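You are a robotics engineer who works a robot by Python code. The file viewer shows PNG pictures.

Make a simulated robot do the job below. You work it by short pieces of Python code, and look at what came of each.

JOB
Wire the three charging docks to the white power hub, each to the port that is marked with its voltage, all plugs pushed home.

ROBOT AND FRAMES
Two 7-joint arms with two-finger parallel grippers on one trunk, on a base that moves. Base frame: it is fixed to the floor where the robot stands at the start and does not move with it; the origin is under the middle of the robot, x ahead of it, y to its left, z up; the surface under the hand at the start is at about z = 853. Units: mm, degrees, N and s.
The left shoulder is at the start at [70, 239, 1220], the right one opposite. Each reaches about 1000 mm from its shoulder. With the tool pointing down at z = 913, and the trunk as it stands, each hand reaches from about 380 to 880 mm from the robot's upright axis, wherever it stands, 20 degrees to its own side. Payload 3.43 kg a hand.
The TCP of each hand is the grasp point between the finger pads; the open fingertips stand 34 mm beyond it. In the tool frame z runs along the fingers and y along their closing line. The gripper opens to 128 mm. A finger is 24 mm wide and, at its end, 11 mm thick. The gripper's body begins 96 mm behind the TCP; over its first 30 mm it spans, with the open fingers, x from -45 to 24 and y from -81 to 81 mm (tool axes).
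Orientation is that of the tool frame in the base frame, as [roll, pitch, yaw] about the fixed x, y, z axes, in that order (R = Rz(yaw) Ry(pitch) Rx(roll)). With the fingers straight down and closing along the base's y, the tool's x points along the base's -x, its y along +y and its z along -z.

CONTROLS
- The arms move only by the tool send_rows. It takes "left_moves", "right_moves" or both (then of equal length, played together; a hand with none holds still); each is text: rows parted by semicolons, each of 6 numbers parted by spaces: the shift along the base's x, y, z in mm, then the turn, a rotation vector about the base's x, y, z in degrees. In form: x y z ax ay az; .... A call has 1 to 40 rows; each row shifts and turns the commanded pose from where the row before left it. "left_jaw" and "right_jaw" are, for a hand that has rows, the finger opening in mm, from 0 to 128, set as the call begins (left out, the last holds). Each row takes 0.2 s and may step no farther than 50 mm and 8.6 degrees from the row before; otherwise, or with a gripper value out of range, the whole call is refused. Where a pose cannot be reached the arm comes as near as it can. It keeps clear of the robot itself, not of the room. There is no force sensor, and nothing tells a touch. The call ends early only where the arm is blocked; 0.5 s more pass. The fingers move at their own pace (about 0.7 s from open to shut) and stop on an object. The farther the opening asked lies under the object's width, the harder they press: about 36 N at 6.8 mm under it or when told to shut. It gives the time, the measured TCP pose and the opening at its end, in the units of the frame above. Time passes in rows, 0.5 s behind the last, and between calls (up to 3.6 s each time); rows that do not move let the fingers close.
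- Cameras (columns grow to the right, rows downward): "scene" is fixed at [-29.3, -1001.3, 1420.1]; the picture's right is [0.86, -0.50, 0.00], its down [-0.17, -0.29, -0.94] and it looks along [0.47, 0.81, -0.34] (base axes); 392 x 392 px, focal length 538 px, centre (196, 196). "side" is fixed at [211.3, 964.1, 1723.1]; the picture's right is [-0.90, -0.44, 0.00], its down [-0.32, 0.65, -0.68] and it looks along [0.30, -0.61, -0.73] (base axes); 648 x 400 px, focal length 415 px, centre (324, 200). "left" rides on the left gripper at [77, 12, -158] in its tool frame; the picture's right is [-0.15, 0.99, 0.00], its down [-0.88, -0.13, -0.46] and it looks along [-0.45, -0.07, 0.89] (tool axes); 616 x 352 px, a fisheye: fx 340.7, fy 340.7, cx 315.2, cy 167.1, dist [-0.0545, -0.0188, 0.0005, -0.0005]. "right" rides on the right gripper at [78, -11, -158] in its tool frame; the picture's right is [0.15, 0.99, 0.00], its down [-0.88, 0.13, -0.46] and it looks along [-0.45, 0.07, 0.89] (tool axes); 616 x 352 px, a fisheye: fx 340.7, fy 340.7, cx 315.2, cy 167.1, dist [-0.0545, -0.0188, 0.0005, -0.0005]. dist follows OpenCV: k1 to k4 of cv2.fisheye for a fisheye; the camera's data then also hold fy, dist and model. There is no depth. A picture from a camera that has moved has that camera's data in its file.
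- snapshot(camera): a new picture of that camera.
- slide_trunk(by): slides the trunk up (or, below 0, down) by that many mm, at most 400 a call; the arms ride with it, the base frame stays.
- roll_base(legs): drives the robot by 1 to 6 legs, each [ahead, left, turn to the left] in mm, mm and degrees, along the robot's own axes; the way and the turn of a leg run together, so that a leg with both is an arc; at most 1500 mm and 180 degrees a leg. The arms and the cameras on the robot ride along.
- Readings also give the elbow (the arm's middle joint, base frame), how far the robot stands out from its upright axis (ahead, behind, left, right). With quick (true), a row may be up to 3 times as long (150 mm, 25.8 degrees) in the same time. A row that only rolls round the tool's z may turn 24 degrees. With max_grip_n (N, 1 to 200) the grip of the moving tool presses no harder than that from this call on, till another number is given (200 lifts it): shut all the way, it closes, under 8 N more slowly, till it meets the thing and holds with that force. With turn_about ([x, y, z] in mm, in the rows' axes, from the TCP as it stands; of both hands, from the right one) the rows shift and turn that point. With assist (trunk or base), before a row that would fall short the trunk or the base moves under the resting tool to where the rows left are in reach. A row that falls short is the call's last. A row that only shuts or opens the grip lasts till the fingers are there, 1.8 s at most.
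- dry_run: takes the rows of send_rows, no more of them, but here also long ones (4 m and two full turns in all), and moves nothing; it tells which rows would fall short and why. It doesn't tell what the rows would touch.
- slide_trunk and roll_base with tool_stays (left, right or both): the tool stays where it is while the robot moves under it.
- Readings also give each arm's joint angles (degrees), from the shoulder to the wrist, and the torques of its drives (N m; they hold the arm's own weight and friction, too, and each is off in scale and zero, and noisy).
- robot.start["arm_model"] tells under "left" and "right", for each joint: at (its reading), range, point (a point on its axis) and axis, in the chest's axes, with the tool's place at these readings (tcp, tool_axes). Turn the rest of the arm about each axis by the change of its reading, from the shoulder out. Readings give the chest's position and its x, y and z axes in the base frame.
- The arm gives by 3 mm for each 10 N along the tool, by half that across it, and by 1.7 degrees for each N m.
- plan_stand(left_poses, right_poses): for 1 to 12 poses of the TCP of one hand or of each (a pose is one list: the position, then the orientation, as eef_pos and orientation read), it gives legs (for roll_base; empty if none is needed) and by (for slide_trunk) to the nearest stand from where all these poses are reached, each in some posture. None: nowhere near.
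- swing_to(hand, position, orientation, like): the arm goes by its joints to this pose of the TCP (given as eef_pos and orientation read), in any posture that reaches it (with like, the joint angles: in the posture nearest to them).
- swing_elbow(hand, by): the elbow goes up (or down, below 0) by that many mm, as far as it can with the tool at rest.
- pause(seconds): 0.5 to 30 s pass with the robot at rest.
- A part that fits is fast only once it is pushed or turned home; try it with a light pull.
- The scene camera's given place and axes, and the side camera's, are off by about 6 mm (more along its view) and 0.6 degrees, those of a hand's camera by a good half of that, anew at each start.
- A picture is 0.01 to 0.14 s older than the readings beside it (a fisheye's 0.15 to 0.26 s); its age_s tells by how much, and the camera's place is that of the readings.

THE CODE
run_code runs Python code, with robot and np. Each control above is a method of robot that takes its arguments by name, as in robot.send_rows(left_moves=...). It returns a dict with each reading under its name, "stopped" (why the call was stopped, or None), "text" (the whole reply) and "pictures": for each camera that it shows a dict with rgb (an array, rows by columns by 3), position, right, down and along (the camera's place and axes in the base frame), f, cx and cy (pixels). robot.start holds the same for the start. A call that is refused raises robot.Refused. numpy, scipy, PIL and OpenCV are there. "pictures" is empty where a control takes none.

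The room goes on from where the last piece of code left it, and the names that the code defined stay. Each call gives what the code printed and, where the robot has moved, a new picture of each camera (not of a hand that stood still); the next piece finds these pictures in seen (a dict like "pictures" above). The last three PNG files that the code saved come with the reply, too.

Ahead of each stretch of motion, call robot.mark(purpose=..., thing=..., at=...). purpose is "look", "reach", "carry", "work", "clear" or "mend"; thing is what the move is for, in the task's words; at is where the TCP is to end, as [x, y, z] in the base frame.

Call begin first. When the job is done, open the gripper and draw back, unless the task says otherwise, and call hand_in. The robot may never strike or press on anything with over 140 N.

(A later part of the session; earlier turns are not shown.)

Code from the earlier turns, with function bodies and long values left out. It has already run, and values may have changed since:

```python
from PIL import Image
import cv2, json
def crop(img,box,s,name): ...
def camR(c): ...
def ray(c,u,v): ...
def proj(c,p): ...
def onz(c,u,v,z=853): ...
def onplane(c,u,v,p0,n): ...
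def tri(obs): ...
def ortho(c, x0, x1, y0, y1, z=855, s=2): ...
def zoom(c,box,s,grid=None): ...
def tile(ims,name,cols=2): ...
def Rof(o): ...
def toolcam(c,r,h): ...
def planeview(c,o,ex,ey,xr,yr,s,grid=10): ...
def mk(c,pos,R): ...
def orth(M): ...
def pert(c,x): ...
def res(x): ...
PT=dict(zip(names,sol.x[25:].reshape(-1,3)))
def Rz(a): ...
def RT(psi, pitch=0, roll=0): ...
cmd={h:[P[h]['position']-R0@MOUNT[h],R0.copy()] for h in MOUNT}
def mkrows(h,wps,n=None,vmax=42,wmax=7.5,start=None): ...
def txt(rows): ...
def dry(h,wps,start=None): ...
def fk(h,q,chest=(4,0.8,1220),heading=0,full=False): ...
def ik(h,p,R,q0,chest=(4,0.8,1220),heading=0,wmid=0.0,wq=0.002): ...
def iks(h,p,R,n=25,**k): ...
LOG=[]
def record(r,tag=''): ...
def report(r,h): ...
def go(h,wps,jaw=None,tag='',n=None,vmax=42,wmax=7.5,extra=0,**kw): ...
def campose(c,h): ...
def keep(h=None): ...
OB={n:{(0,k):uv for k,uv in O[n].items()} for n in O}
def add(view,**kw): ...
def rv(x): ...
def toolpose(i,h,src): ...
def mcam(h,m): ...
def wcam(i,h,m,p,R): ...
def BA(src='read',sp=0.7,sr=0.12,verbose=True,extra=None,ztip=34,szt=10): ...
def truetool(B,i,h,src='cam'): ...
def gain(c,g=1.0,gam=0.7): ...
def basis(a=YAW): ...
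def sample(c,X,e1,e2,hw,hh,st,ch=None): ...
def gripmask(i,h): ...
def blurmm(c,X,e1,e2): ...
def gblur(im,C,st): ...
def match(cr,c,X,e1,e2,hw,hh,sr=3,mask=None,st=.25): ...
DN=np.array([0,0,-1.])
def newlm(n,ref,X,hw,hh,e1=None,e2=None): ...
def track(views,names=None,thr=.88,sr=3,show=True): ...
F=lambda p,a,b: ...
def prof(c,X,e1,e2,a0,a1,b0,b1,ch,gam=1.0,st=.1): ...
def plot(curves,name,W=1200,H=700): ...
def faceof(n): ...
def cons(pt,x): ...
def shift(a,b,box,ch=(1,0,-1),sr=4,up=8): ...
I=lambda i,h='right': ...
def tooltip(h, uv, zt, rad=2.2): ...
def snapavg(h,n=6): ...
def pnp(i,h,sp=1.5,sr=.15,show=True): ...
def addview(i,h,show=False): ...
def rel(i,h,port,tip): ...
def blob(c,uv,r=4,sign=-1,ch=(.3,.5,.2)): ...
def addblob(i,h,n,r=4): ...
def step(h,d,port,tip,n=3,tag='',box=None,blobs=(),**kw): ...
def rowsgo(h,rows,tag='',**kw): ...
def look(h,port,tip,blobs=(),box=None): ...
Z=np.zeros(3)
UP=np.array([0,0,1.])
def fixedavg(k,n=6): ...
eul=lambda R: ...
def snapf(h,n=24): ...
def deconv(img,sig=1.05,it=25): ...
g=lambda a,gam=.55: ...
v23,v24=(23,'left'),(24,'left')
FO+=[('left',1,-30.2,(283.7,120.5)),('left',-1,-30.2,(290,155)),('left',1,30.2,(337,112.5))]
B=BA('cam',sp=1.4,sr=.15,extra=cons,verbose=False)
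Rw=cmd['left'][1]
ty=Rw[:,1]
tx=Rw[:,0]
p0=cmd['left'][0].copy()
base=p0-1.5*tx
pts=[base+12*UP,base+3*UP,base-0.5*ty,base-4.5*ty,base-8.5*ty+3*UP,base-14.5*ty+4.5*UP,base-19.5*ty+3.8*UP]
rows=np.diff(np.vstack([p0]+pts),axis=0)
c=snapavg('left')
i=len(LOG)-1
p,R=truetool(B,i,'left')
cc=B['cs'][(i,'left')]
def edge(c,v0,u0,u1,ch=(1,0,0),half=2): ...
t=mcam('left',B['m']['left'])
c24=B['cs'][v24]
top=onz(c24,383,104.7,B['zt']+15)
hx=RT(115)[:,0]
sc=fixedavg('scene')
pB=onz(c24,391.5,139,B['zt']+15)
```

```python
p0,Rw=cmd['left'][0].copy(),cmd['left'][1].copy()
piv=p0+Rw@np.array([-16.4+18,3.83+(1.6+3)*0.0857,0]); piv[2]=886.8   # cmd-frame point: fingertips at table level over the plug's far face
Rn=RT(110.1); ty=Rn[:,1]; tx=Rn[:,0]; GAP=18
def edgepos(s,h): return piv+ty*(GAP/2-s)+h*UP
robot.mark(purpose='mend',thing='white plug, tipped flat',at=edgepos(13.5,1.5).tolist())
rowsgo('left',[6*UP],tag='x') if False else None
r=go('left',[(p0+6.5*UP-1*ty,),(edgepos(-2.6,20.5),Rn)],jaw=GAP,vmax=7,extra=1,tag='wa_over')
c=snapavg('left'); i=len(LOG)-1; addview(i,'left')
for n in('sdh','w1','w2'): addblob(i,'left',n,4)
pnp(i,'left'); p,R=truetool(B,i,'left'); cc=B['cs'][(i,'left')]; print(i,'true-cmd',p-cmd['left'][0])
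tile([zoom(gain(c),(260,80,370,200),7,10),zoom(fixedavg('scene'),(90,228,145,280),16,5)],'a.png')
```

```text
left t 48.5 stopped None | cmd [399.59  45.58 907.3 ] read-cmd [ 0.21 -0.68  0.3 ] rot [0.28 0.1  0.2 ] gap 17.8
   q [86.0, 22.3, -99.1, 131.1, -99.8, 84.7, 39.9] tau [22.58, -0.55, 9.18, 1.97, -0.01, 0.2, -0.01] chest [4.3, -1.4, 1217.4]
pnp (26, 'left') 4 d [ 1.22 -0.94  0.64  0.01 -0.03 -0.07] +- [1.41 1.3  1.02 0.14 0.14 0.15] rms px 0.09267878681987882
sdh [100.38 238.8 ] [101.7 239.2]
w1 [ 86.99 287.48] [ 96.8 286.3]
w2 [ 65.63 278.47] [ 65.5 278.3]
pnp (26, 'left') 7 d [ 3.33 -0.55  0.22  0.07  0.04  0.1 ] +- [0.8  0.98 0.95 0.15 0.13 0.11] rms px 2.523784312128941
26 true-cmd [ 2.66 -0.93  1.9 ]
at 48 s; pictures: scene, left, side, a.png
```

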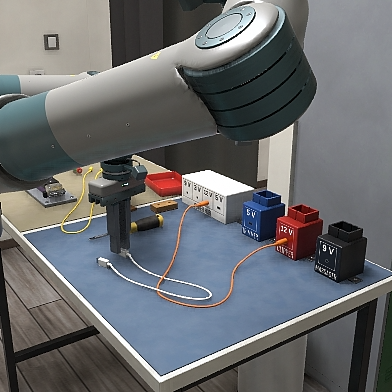

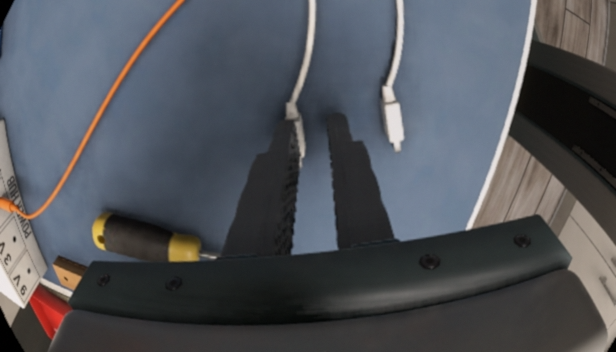

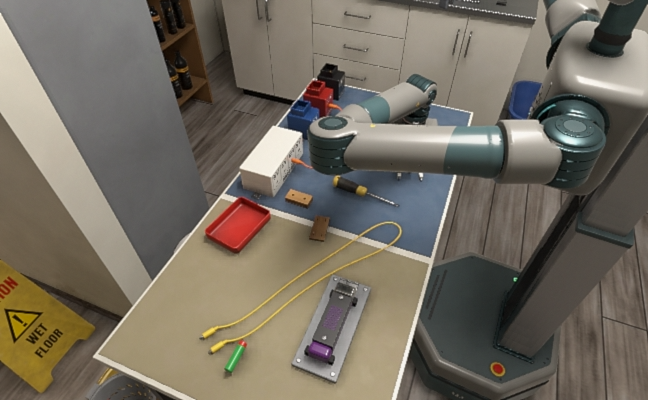

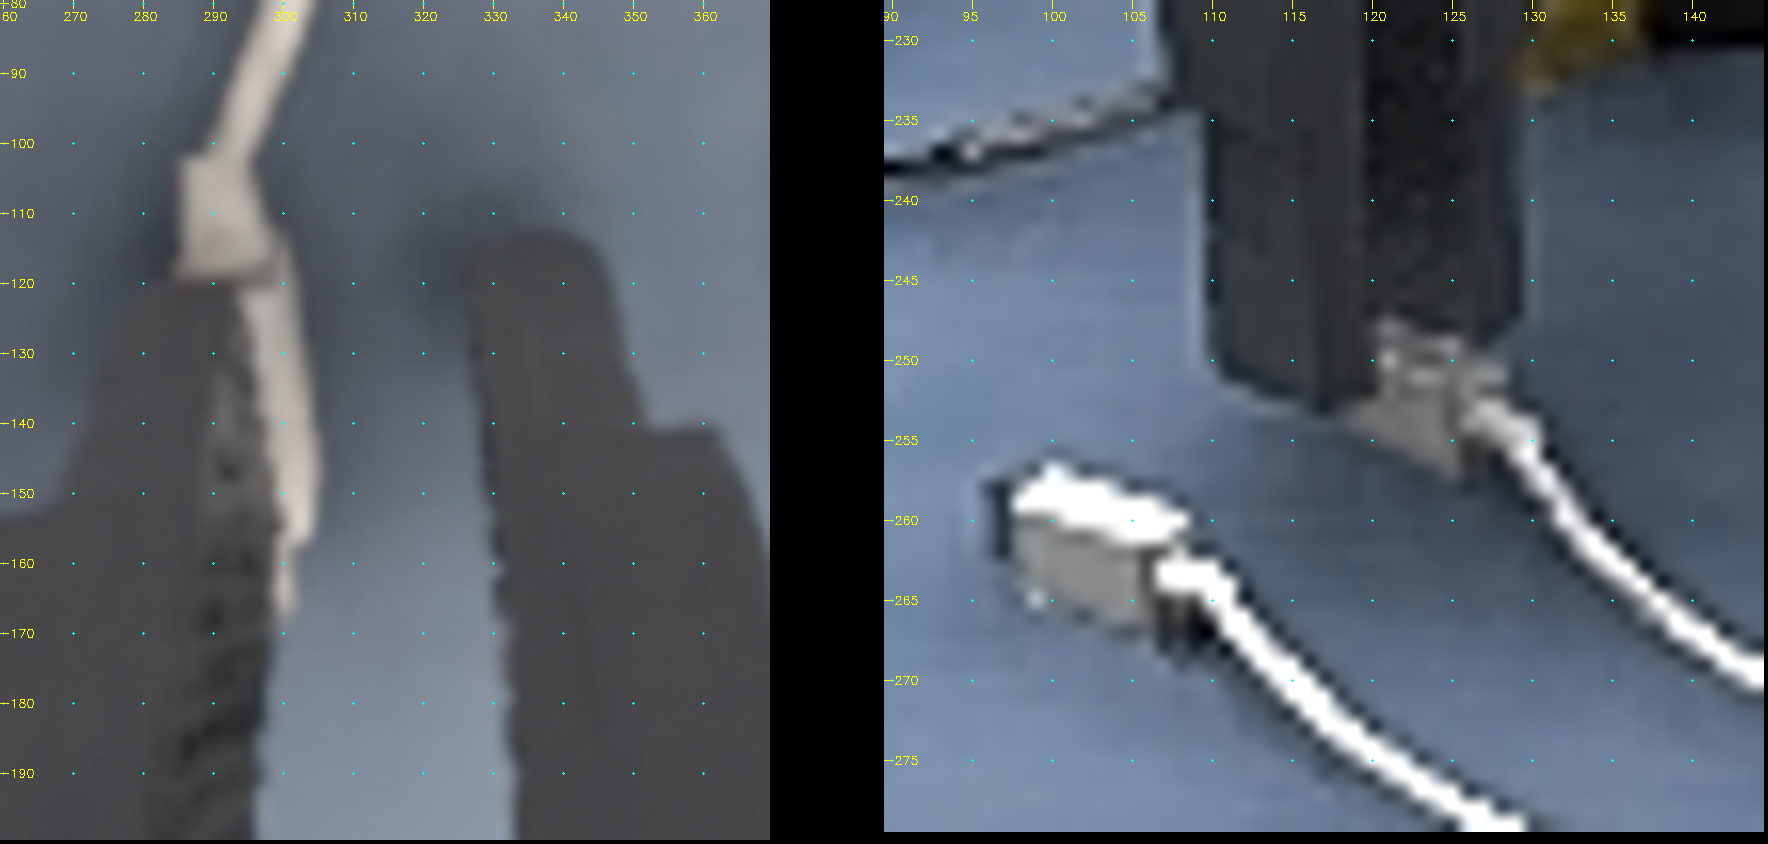

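```python
OB['w1'].pop((i,'left')); pnp(i,'left'); p,R=truetool(B,i,'left'); cc=B['cs'][(i,'left')]; print(i,'true-cmd',p-cmd['left'][0])
A=snapf('left',12)
tile([zoom(g(A,.8),(275,95,320,175),12,5),zoom(deconv(A,it=12),(275,95,320,175),12,5)],'a.png')
for v in(118,125,135,143):
    b=edge(c,v,298,309,half=1); print(v,round(b,1),R.T@(onz(cc,b,v,B['zt']+1)-p))
for v in(104,108,112):
    a,b=edge(c,v,281,290,half=1),edge(c,v,291,299,half=1); print(v,round(a,1),round(b,1),R.T@(onz(cc,(a+b)/2,v,B['zt']+7.85)-p))
```

```text
pnp (26, 'left') 6 d [ 3.05 -0.86  0.32  0.01  0.01  0.11] +- [1.02 0.98 0.94 0.13 0.12 0.12] rms px 0.18142081648601116
26 true-cmd [ 2.39 -1.24  1.99]
118 301.2 [ 3.88 -7.22 53.52]
125 302.1 [-1.04 -7.4  53.54]
135 303.3 [-8.18 -7.73 53.56]
143 302.9 [-13.87  -8.93  53.58]
104 285.8 295.2 [ 16.33 -11.76  46.62]
108 285.8 296.4 [ 13.68 -11.81  46.63]
112 285.7 297.2 [ 11.03 -12.05  46.64]
at 48 s; pictures: a.png
```

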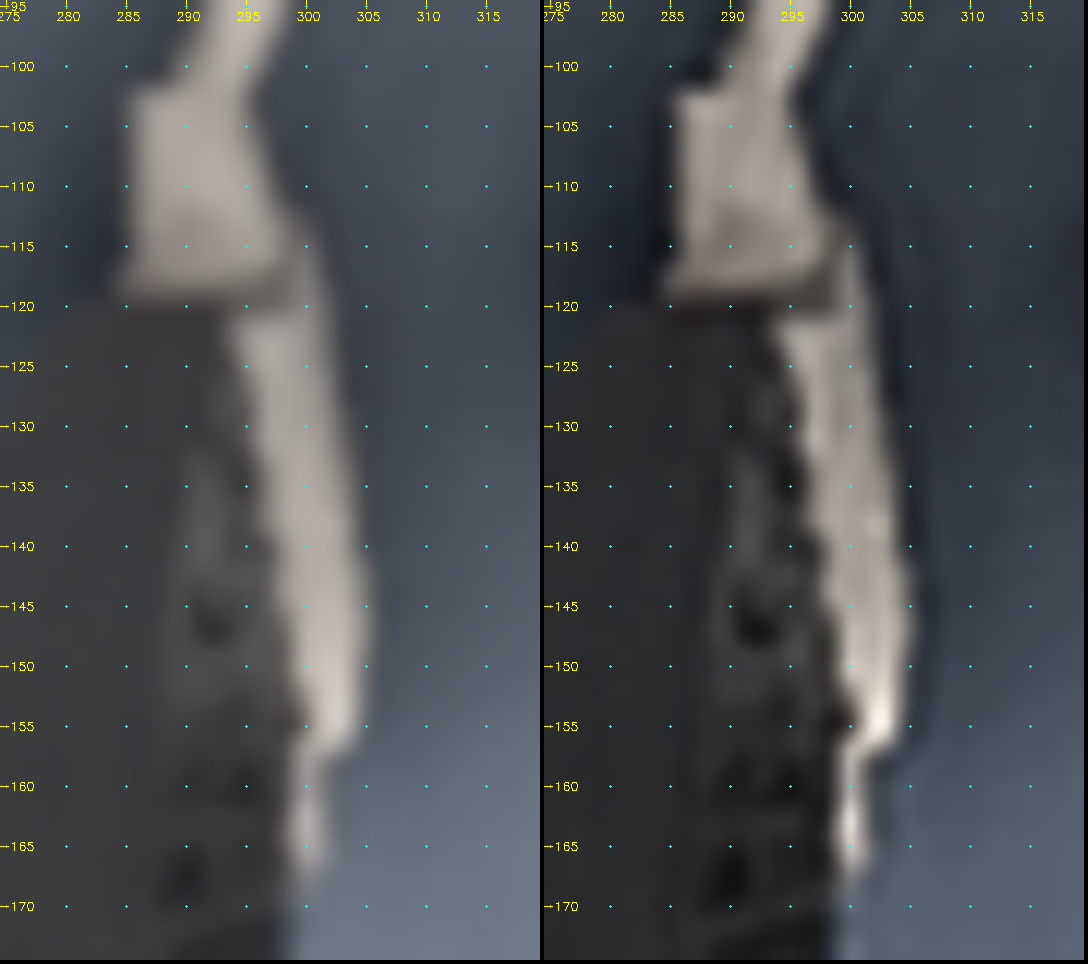

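```python
p0,Rw=cmd['left'][0].copy(),cmd['left'][1].copy()
piv=p0+Rw@np.array([0,-17.0,0]); piv[2]=886.1
Rn=RT(110.1-2.4); ty=Rn[:,1]; tx=Rn[:,0]; GAP=17.8
pts=[edgepos(-2.6,19),edgepos(-2.6,15.5),edgepos(-2.6,13.7),edgepos(-2.0,13.7),edgepos(2.9,13.7),edgepos(7.6,12)]
rows=[np.r_[d,0,0,0] for d in np.diff(np.vstack([p0]+pts),axis=0)]; rows[0][5]=-2.4
rowsgo('left',rows+[Z],tag='wa_tilt1')
c=snapavg('left')
tile([zoom(gain(c),(260,80,370,200),7,10),zoom(fixedavg('scene'),(95,228,150,280),16,5)],'a.png')
```

```text
left t 50.2 stopped None | cmd [414.32  51.03 898.1 ] read-cmd [ 1.28 -0.13  1.4 ] rot [0.16 0.16 0.  ] gap 17.8
   q [85.4, 23.6, -100.3, 128.7, -101.0, 83.2, 33.8] tau [22.78, 0.41, 9.34, 2.03, 0.0, 0.05, -0.09] chest [4.6, -1.9, 1221.3]
at 50 s; pictures: scene, left, side, a.png
```

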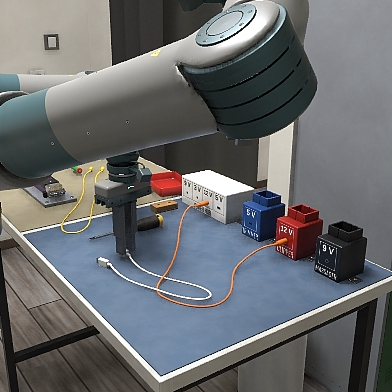

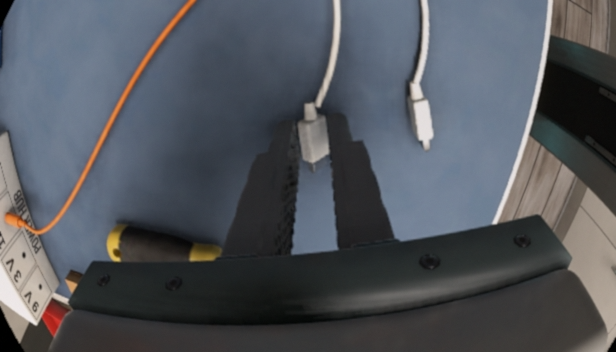

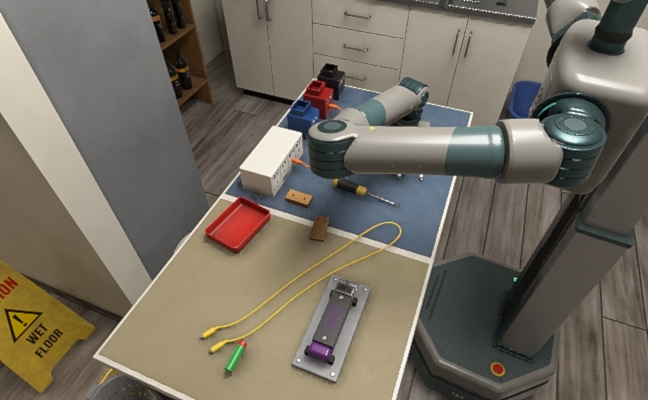

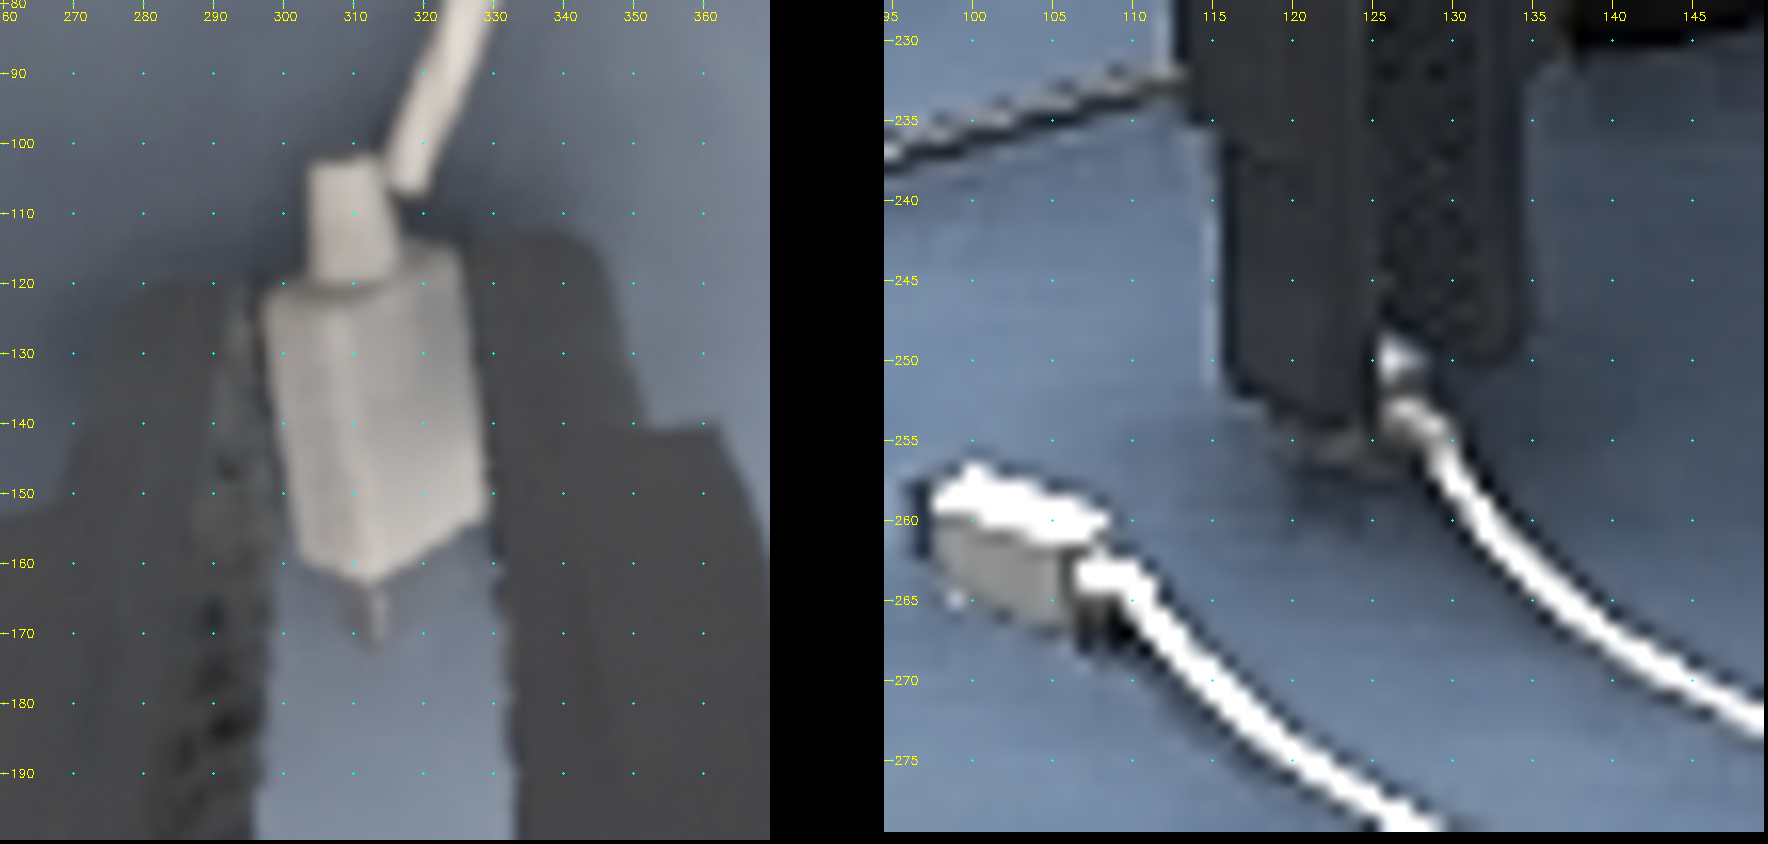

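```python
s=robot.snapshot(camera='left')['pictures']['left']; print(s['age_s'],s['position'],c['position'])
tile([zoom(gain(s),(260,80,370,200),7,10),zoom(gain(seen['left']),(260,80,370,200),7,10),zoom(gain(fixedavg('scene')),(95,228,150,280),14,5),zoom(gain(fixedavg('side')),(375,140,430,190),14,5)],'a.png')
```

```text
0.192 [ 427.9  -26.3 1058.8] [ 427.9  -26.3 1058.8]
at 50 s; pictures: a.png
```

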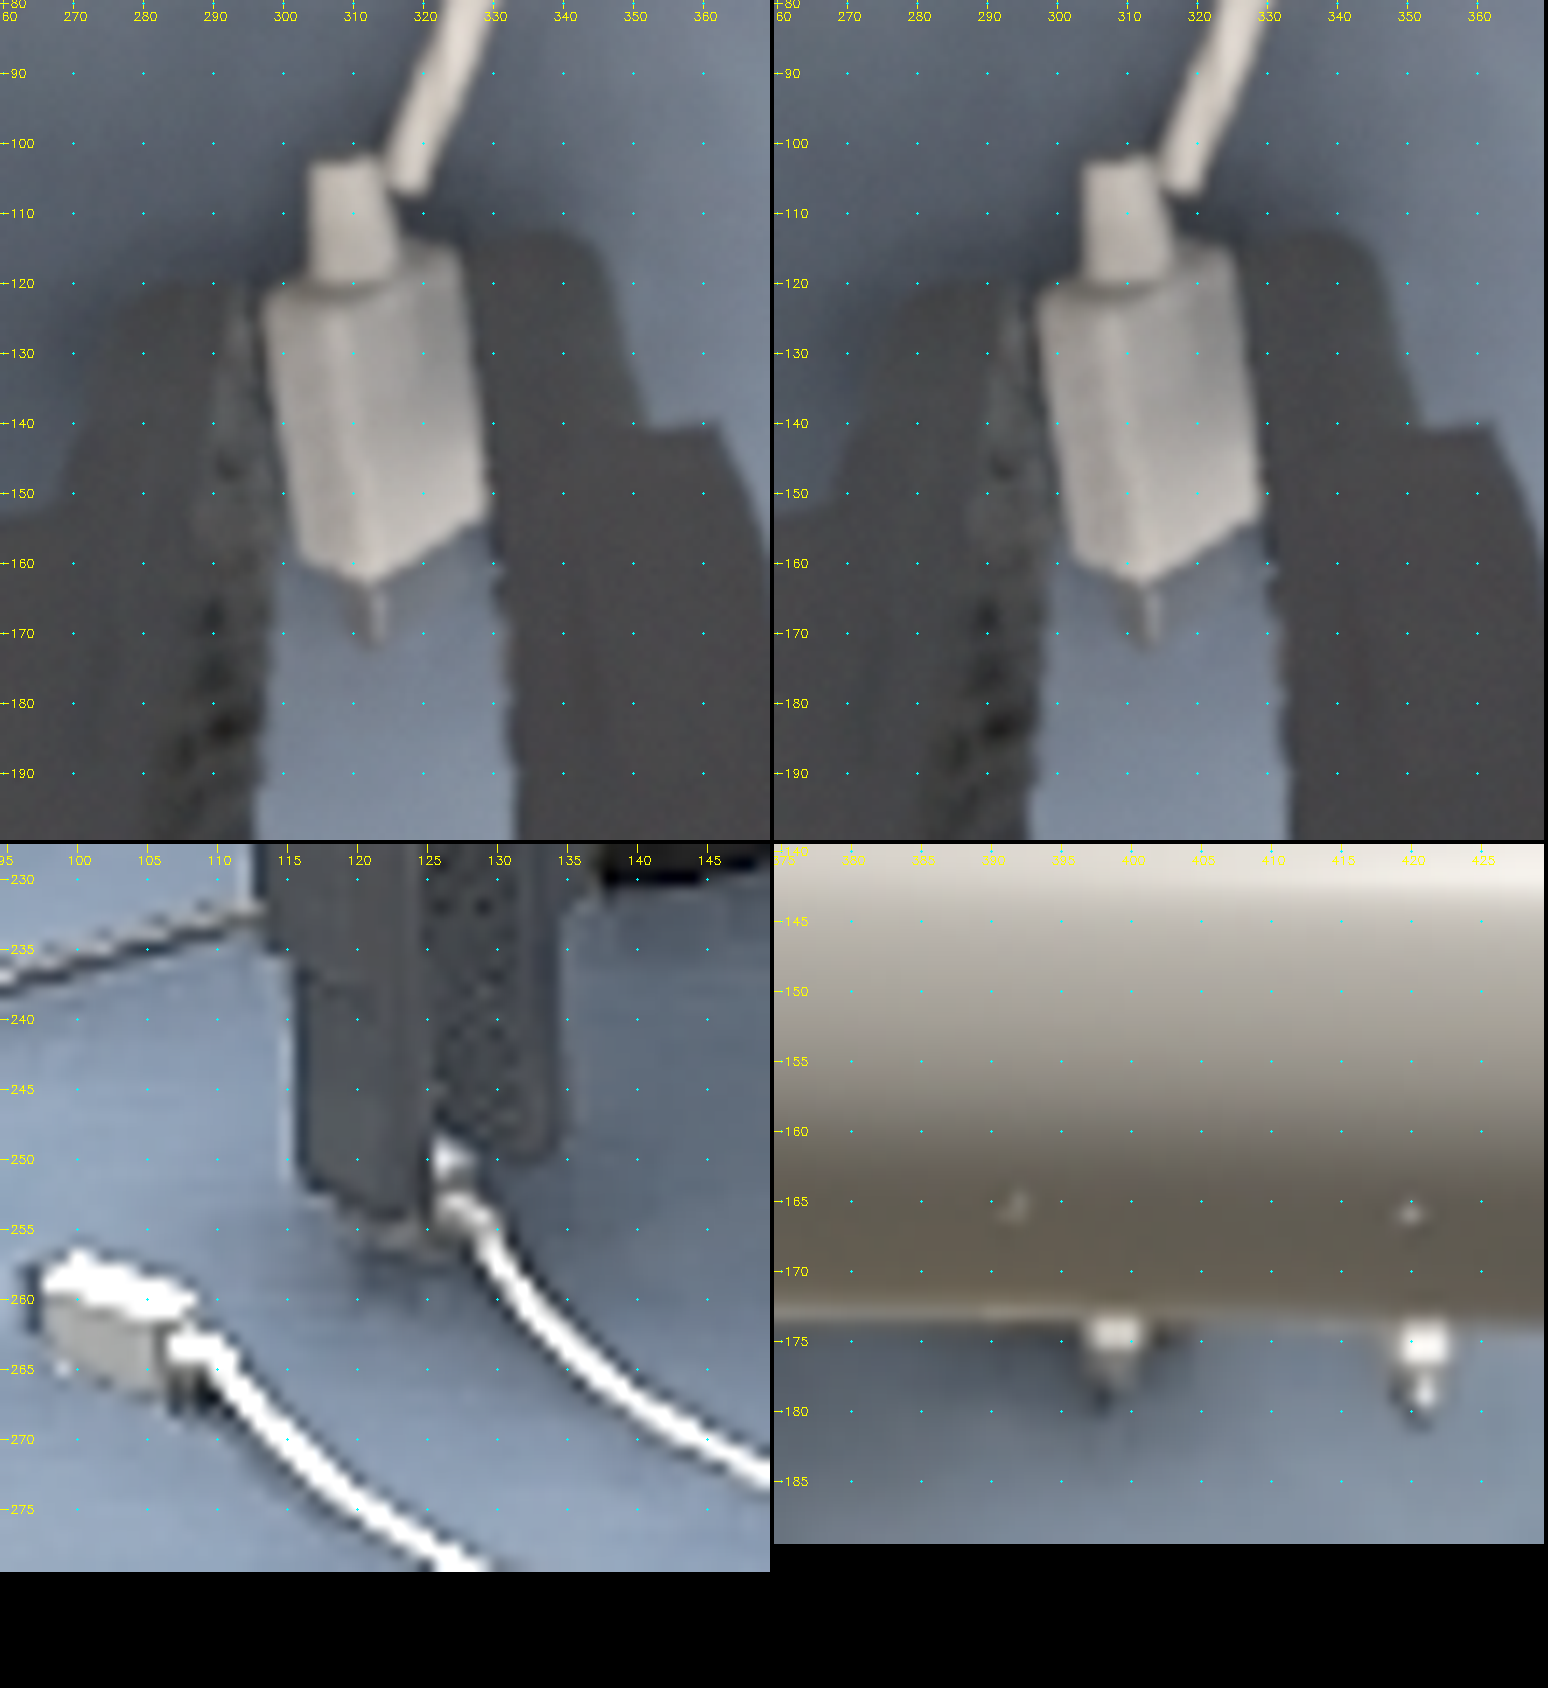

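```python
rd=LOG[-1]['r']; ch=rd['chest position']
def hposes(Pf,psi,lean,zl=25.5,zr=26.8):
    h=Rz(psi)[:,0]; RLh=RT(psi,0,-lean); RRh=RT(psi,0,90-lean)
    return (Pf+13.5*h-zl*RLh[:,2],RLh),(Pf-18.5*h-zr*RRh[:,2],RRh)
for Pf,psi,lean in(((540,-20,950),4,45),((560,-10,950),20,45),((520,-20,950),30,45),((560,0,950),10,55)):
    (pl,Rl),(pr_,Rr)=hposes(np.array(Pf,float),psi,lean)
    ql,el=ik('left',pl,Rl,np.array(rd['left_joint angles'])+[0,0,0,-30,0,-30,-100],chest=ch); qr,e2=ik('right',pr_,Rr,np.array([86,20,-94,90,-92,60,-125.]),chest=ch)
    print(Pf,psi,lean,'L',ql.round(0),round(el,1),fk('left',ql,ch,full=True)[2][[3,5]].round(0).tolist(),'R',qr.round(0),round(e2,1),fk('right',qr,ch,full=True)[2][[3,5]].round(0).tolist())
Pf=np.array([550,-15,950.]); (pl,Rl),(pr_,Rr)=hposes(Pf,10,45)
wl=[(cmd['left'][0]+[0,15,45],),([470,40,965],RT(65,0,-15)),(pl,Rl)]
wr=[([470,-250,1150],RT(0,0,20)),(pr_-80*Rr[:,2],Rr),(pr_,)]
rl,_=mkrows('left',wl,n=24); rr,_=mkrows('right',wr,n=24)
print(robot.dry_run(left_moves=txt(rl),right_moves=txt(rr))['text'])
```

```text
(540, -20, 950) 4 45 L [  80.   39.  -91.  113.  -88.   43. -107.] 0.0 [[419.0, 480.0, 1160.0], [541.0, 165.0, 1135.0]] R [  77.   44.  -87.  115.  -79.   48. -122.] 0.0 [[395.0, -515.0, 1151.0], [534.0, -207.0, 1136.0]]
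(560, -10, 950) 20 45 L [  84.   41.  -96.  119. -109.   39.  -76.] 0.0 [[414.0, 490.0, 1180.0], [510.0, 168.0, 1135.0]] R [  75.   37.  -81.  100.  -66.   63. -146.] 0.0 [[421.0, -474.0, 1131.0], [606.0, -191.0, 1136.0]]
(520, -20, 950) 30 45 L [  77.   40.  -90.  130. -130.   53.  -50.] 0.0 [[412.0, 484.0, 1143.0], [439.0, 147.0, 1135.0]] R [  74.   37.  -81.  102.  -63.   69. -153.] 0.0 [[418.0, -477.0, 1129.0], [597.0, -190.0, 1136.0]]
(560, 0, 950) 10 55 L [  74.   45.  -88.  113.  -87.   33. -111.] 0.0 [[385.0, 514.0, 1131.0], [536.0, 213.0, 1100.0]] R [  83.   35.  -89.  108.  -79.   58. -123.] 0.0 [[436.0, -463.0, 1176.0], [568.0, -152.0, 1165.0]]
every row is in reach
at 50 s; pictures: scene, side
```

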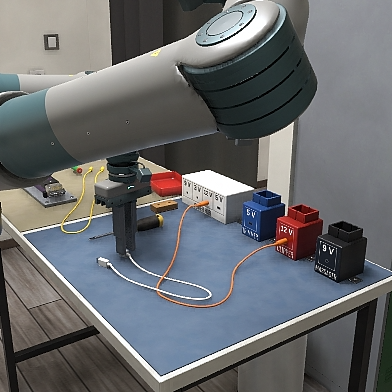

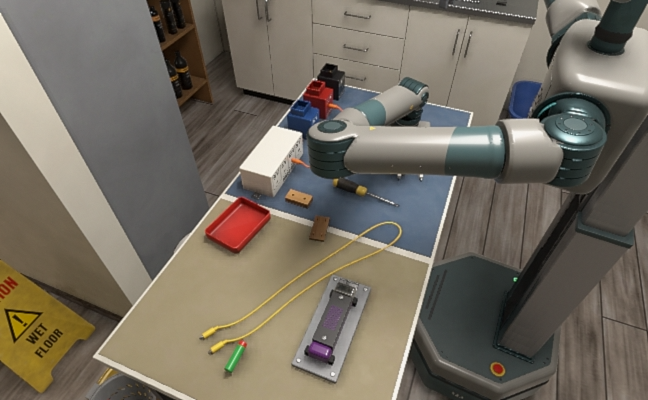

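```python
p0,Rw=cmd['left'][0].copy(),cmd['left'][1].copy()
tgt=p0+Rw@np.array([-31.5,2,0]); tgt[2]=893
robot.mark(purpose='reach',thing='white plug, by its metal end',at=[tgt[0],tgt[1],888])
r=go('left',[(p0+Rw@np.array([-22,2,0]),),(tgt,)],jaw=26,vmax=14,extra=1,tag='wa_front')
c=snapavg('left'); i=len(LOG)-1
tile([zoom(gain(c),(260,40,370,180),7,10),zoom(fixedavg('scene'),(90,228,145,280),16,5)],'a.png')
```

```text
left t 51.3 stopped None | cmd [402.84  80.43 893.  ] read-cmd [ 1.06  1.77 -0.5 ] rot [0.13 0.25 0.  ] gap 26.2
   q [84.6, 28.0, -101.3, 132.4, -102.9, 83.1, 33.4] tau [22.05, 0.52, 8.57, 2.04, -0.09, 0.09, -0.11] chest [4.4, -1.7, 1221.4]
at 51 s; pictures: scene, left, side, a.png
```

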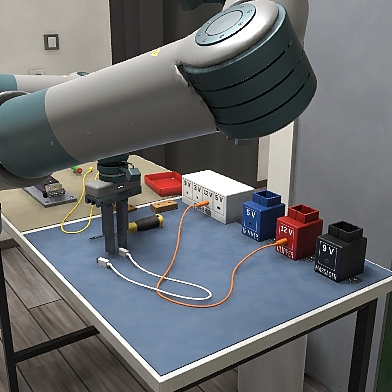

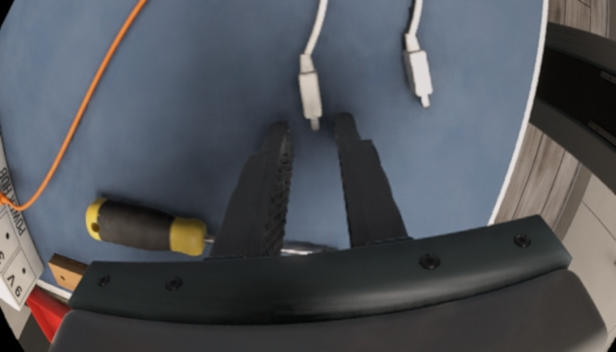

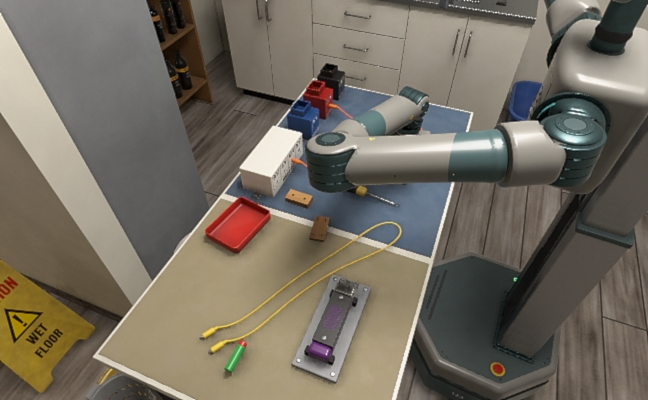

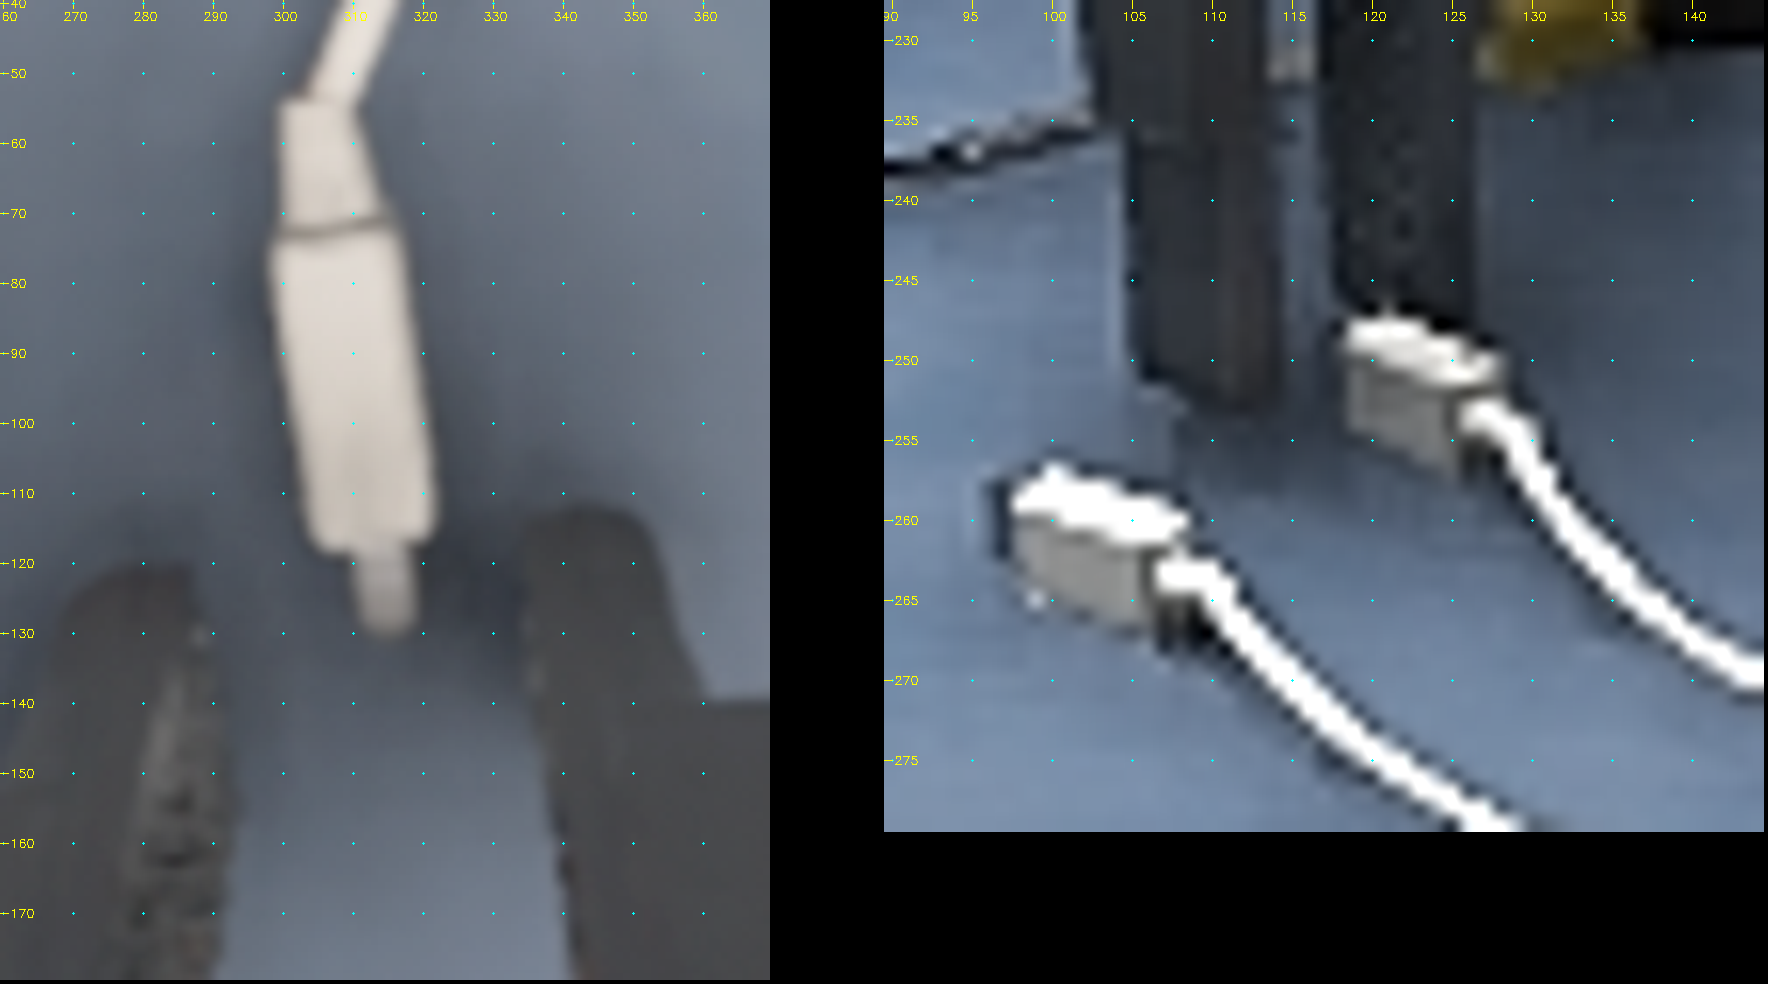

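```python
addview(i,'left'); addblob(i,'left','sdh',4); addblob(i,'left','w2',4); pnp(i,'left'); p,R=truetool(B,i,'left'); cc=B['cs'][(i,'left')]; print(i,'true-cmd',p-cmd['left'][0])
for nm,uv,z in(('front',(313.3,117.6),15.7),('rear',(307,73.3),15.7),('tip',(315,130.3),13.8),('fl',(304,113),15.2),('fr',(322,111),15.2),('rl',(298.3,78),15.2),('rr',(316.8,76),15.2)): print(nm,R.T@(onz(cc,*uv,B['zt']+z)-p))
```

```text
pnp (28, 'left') 3 d [ 2.15 -1.65  0.39  0.01 -0.01 -0.13] +- [2.08 1.87 1.06 0.15 0.14 0.21] rms px 0.06971469680795347
sdh [ 94.58 226.24] [ 96.2 227.9]
w2 [ 62.35 277.45] [ 62.2 277.5]
pnp (28, 'left') 5 d [ 4.18 -3.62  0.11  0.02 -0.02  0.32] +- [1.02 1.21 1.01 0.14 0.13 0.14] rms px 0.19646734254895584
28 true-cmd [ 4.44 -2.48  1.76]
front [12.85  2.25 24.29]
rear [38.62  2.55 24.25]
tip [ 4.4  2.  26.2]
fl [16.15 -2.54 24.76]
fr [15.88  7.59 24.81]
rl [36.61 -2.54 24.73]
rr [36.26  7.54 24.78]
at 51 s; pictures: none, as the robot has not moved
```

```python
p0,Rw=cmd['left'][0].copy(),cmd['left'][1].copy()
tgt=p0+Rw@np.array([-0.7,2.2,0]); tgt[2]=888.8
r=go('left',[(tgt,)],n=1,tag='wa_down')
r=go('left',[(tgt,)],jaw=0,n=1,extra=1,tag='wa_grip')
c=snapavg('left'); i=len(LOG)-1
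tile([zoom(gain(c),(260,40,370,180),7,10),zoom(fixedavg('scene'),(90,228,145,280),16,5)],'a.png')
```

```text
left t 51.9 stopped None | cmd [400.53  80.42 888.8 ] read-cmd [2.17 0.78 1.2 ] rot [0.22 0.28 0.  ] gap 26.2
   q [84.1, 27.9, -101.6, 132.5, -103.6, 83.1, 33.8] tau [22.04, -0.33, 8.52, 2.46, -0.06, 0.16, 0.0] chest [4.5, -1.8, 1221.4]
left t 52.7 stopped None | cmd [400.53  80.42 888.8 ] read-cmd [ 0.37  1.88 -0.2 ] rot [ 0.23  0.28 -0.1 ] gap 3.4
   q [84.0, 27.8, -101.6, 132.5, -103.6, 83.2, 33.8] tau [22.96, -0.21, 9.03, 2.05, 0.13, 0.19, -0.1] chest [4.4, -1.8, 1221.4]
at 53 s; pictures: scene, left, side, a.png
```

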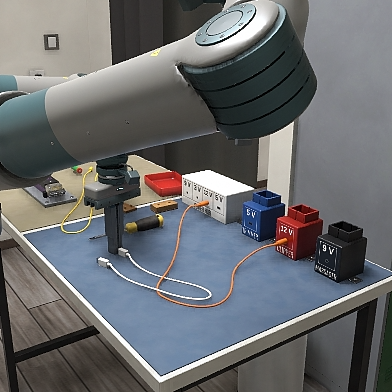

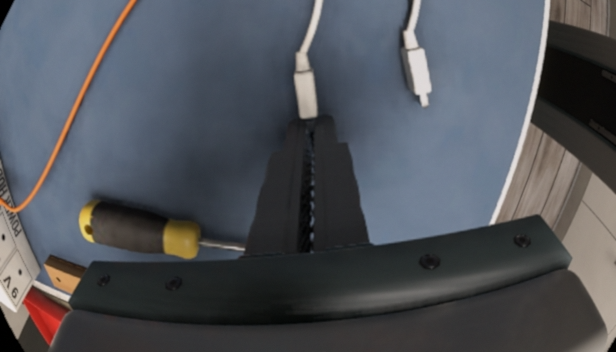

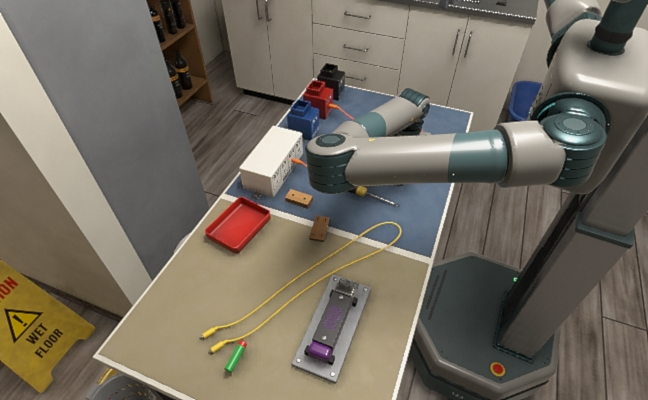

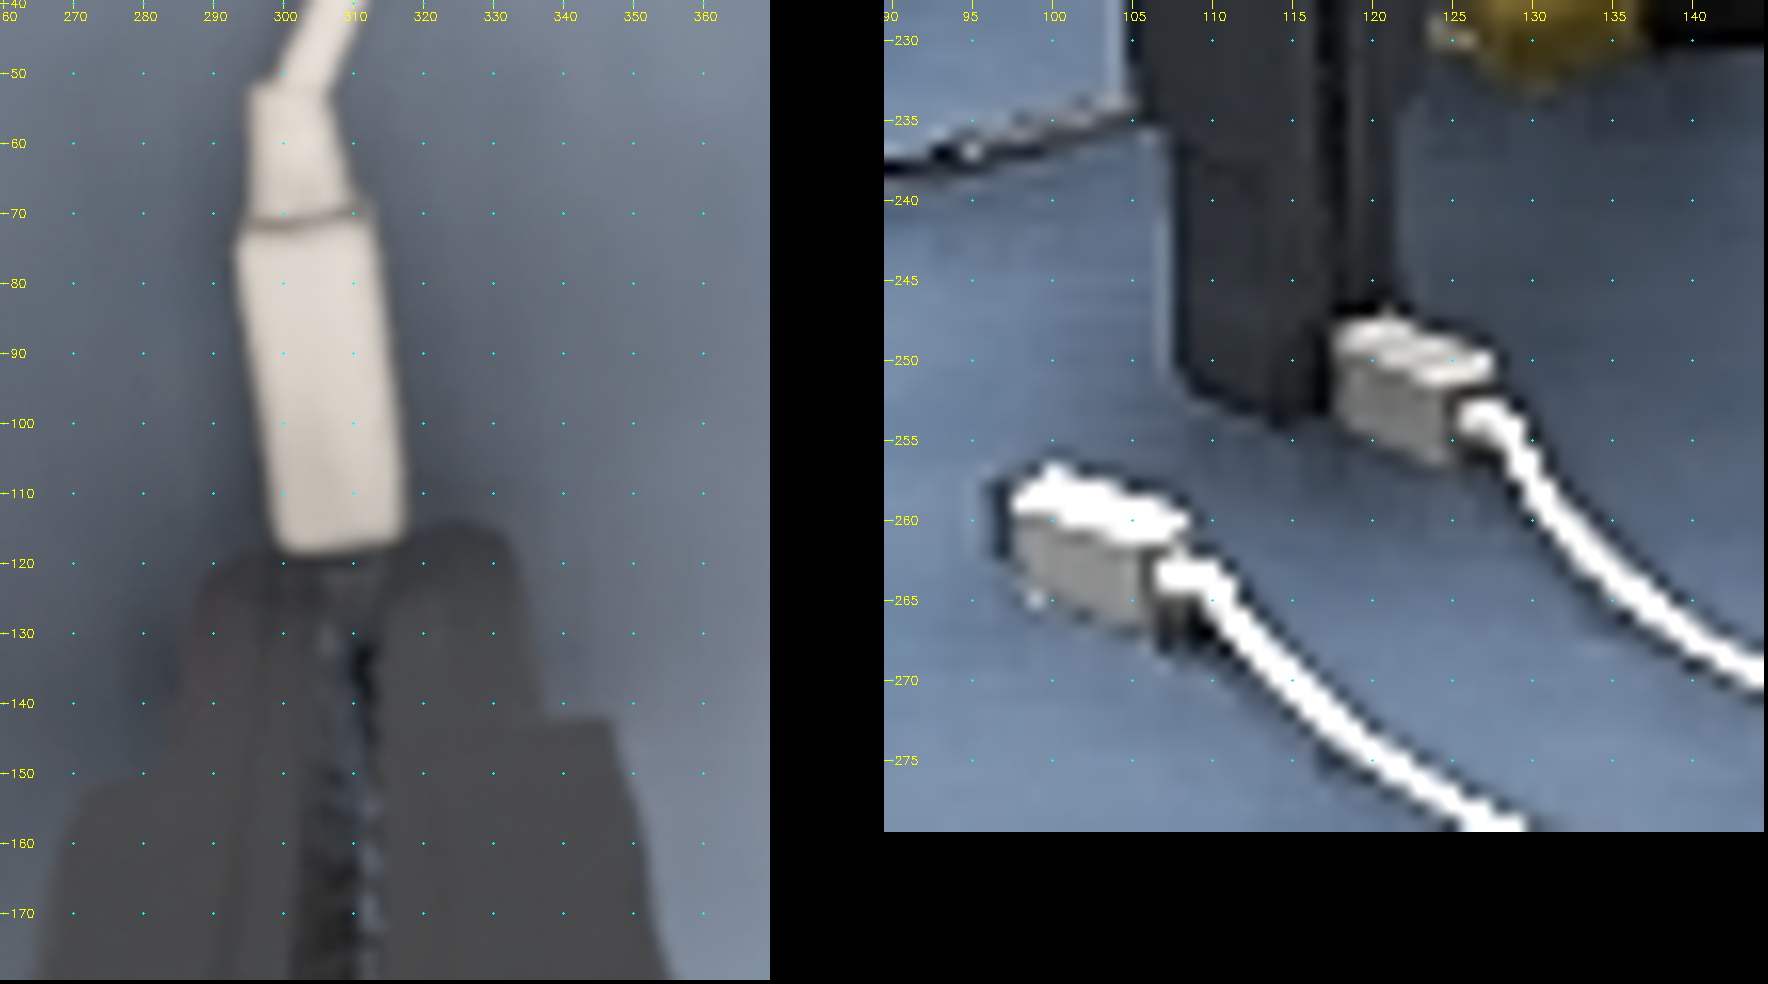

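```python
def go2(wl,wr,n=None,jl=None,jr=None,tag='',extra=1,vmax=42,wmax=7.5):
    n=n or max(len(mkrows('left',wl,vmax=vmax,wmax=wmax)[0]),len(mkrows('right',wr,vmax=vmax,wmax=wmax)[0]))
    while True:
        rl,el=mkrows('left',wl,n=n); rr,er_=mkrows('right',wr,n=n)
        if len(rl)==len(rr): break
        n=max(len(rl),len(rr))
    z=np.zeros((extra,6)); a=dict(left_moves=txt(np.vstack([rl,z])),right_moves=txt(np.vstack([rr,z])))
    d=robot.dry_run(**a)['text']
    if 'every row' not in d: print(d); return None
    if jl is not None: a['left_jaw']=jl
    if jr is not None: a['right_jaw']=jr
    r=robot.send_rows(**a); cmd['left'],cmd['right']=el,er_
    if r['stopped']: print(r['text'])
    report(r,'left'); report(r,'right'); record(r,tag); return r
Pf=np.array([550,-15,950.]); (pl,Rl),(pr_,Rr)=hposes(Pf,10,45,zl=27)
wl=[(cmd['left'][0]+[4,-4,40],RT(104)),([475,50,965],RT(60,0,-18)),(pl,Rl)]
wr=[([480,-270,1150],RT(0,0,18)),(pr_-110*Rr[:,2],Rr),(pr_-45*Rr[:,2],)]
robot.mark(purpose='carry',thing='white plug, to the right hand for a quarter turn',at=pl.tolist())
r=go2(wl,wr,jr=34,tag='wa_ho1')
cl=snapavg('left'); cr=snapavg('right'); i=len(LOG)-1
tile([zoom(gain(cl),(180,20,380,180),4,10),zoom(gain(cr),(230,40,430,200),4,10)],'a.png')
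```

```text
left t 57.5 stopped None | cmd [559.98   6.15 969.09] read-cmd [-1.08 -0.05  1.41] rot [-0.1  -0.02 -0.  ] gap 3.4
   q [88.9, 39.3, -101.4, 116.0, -93.0, 34.4, -94.7] tau [24.66, -0.37, 10.52, 1.43, 0.03, -0.62, 0.01] chest [5.6, -0.9, 1217.1]
right t 57.5 stopped None | cmd [ 540.6   -68.21 1000.77] read-cmd [-5.8  -0.39  0.73] rot [-0.02  0.1   0.1 ] gap 33.9
   q [84.0, 45.9, -89.1, 111.0, -64.8, 53.1, -135.7] tau [22.78, 2.69, 9.73, 0.26, 0.38, -1.07, -0.15] chest [5.6, -0.9, 1217.1]
at 58 s; pictures: scene, right, left, side, a.png
```

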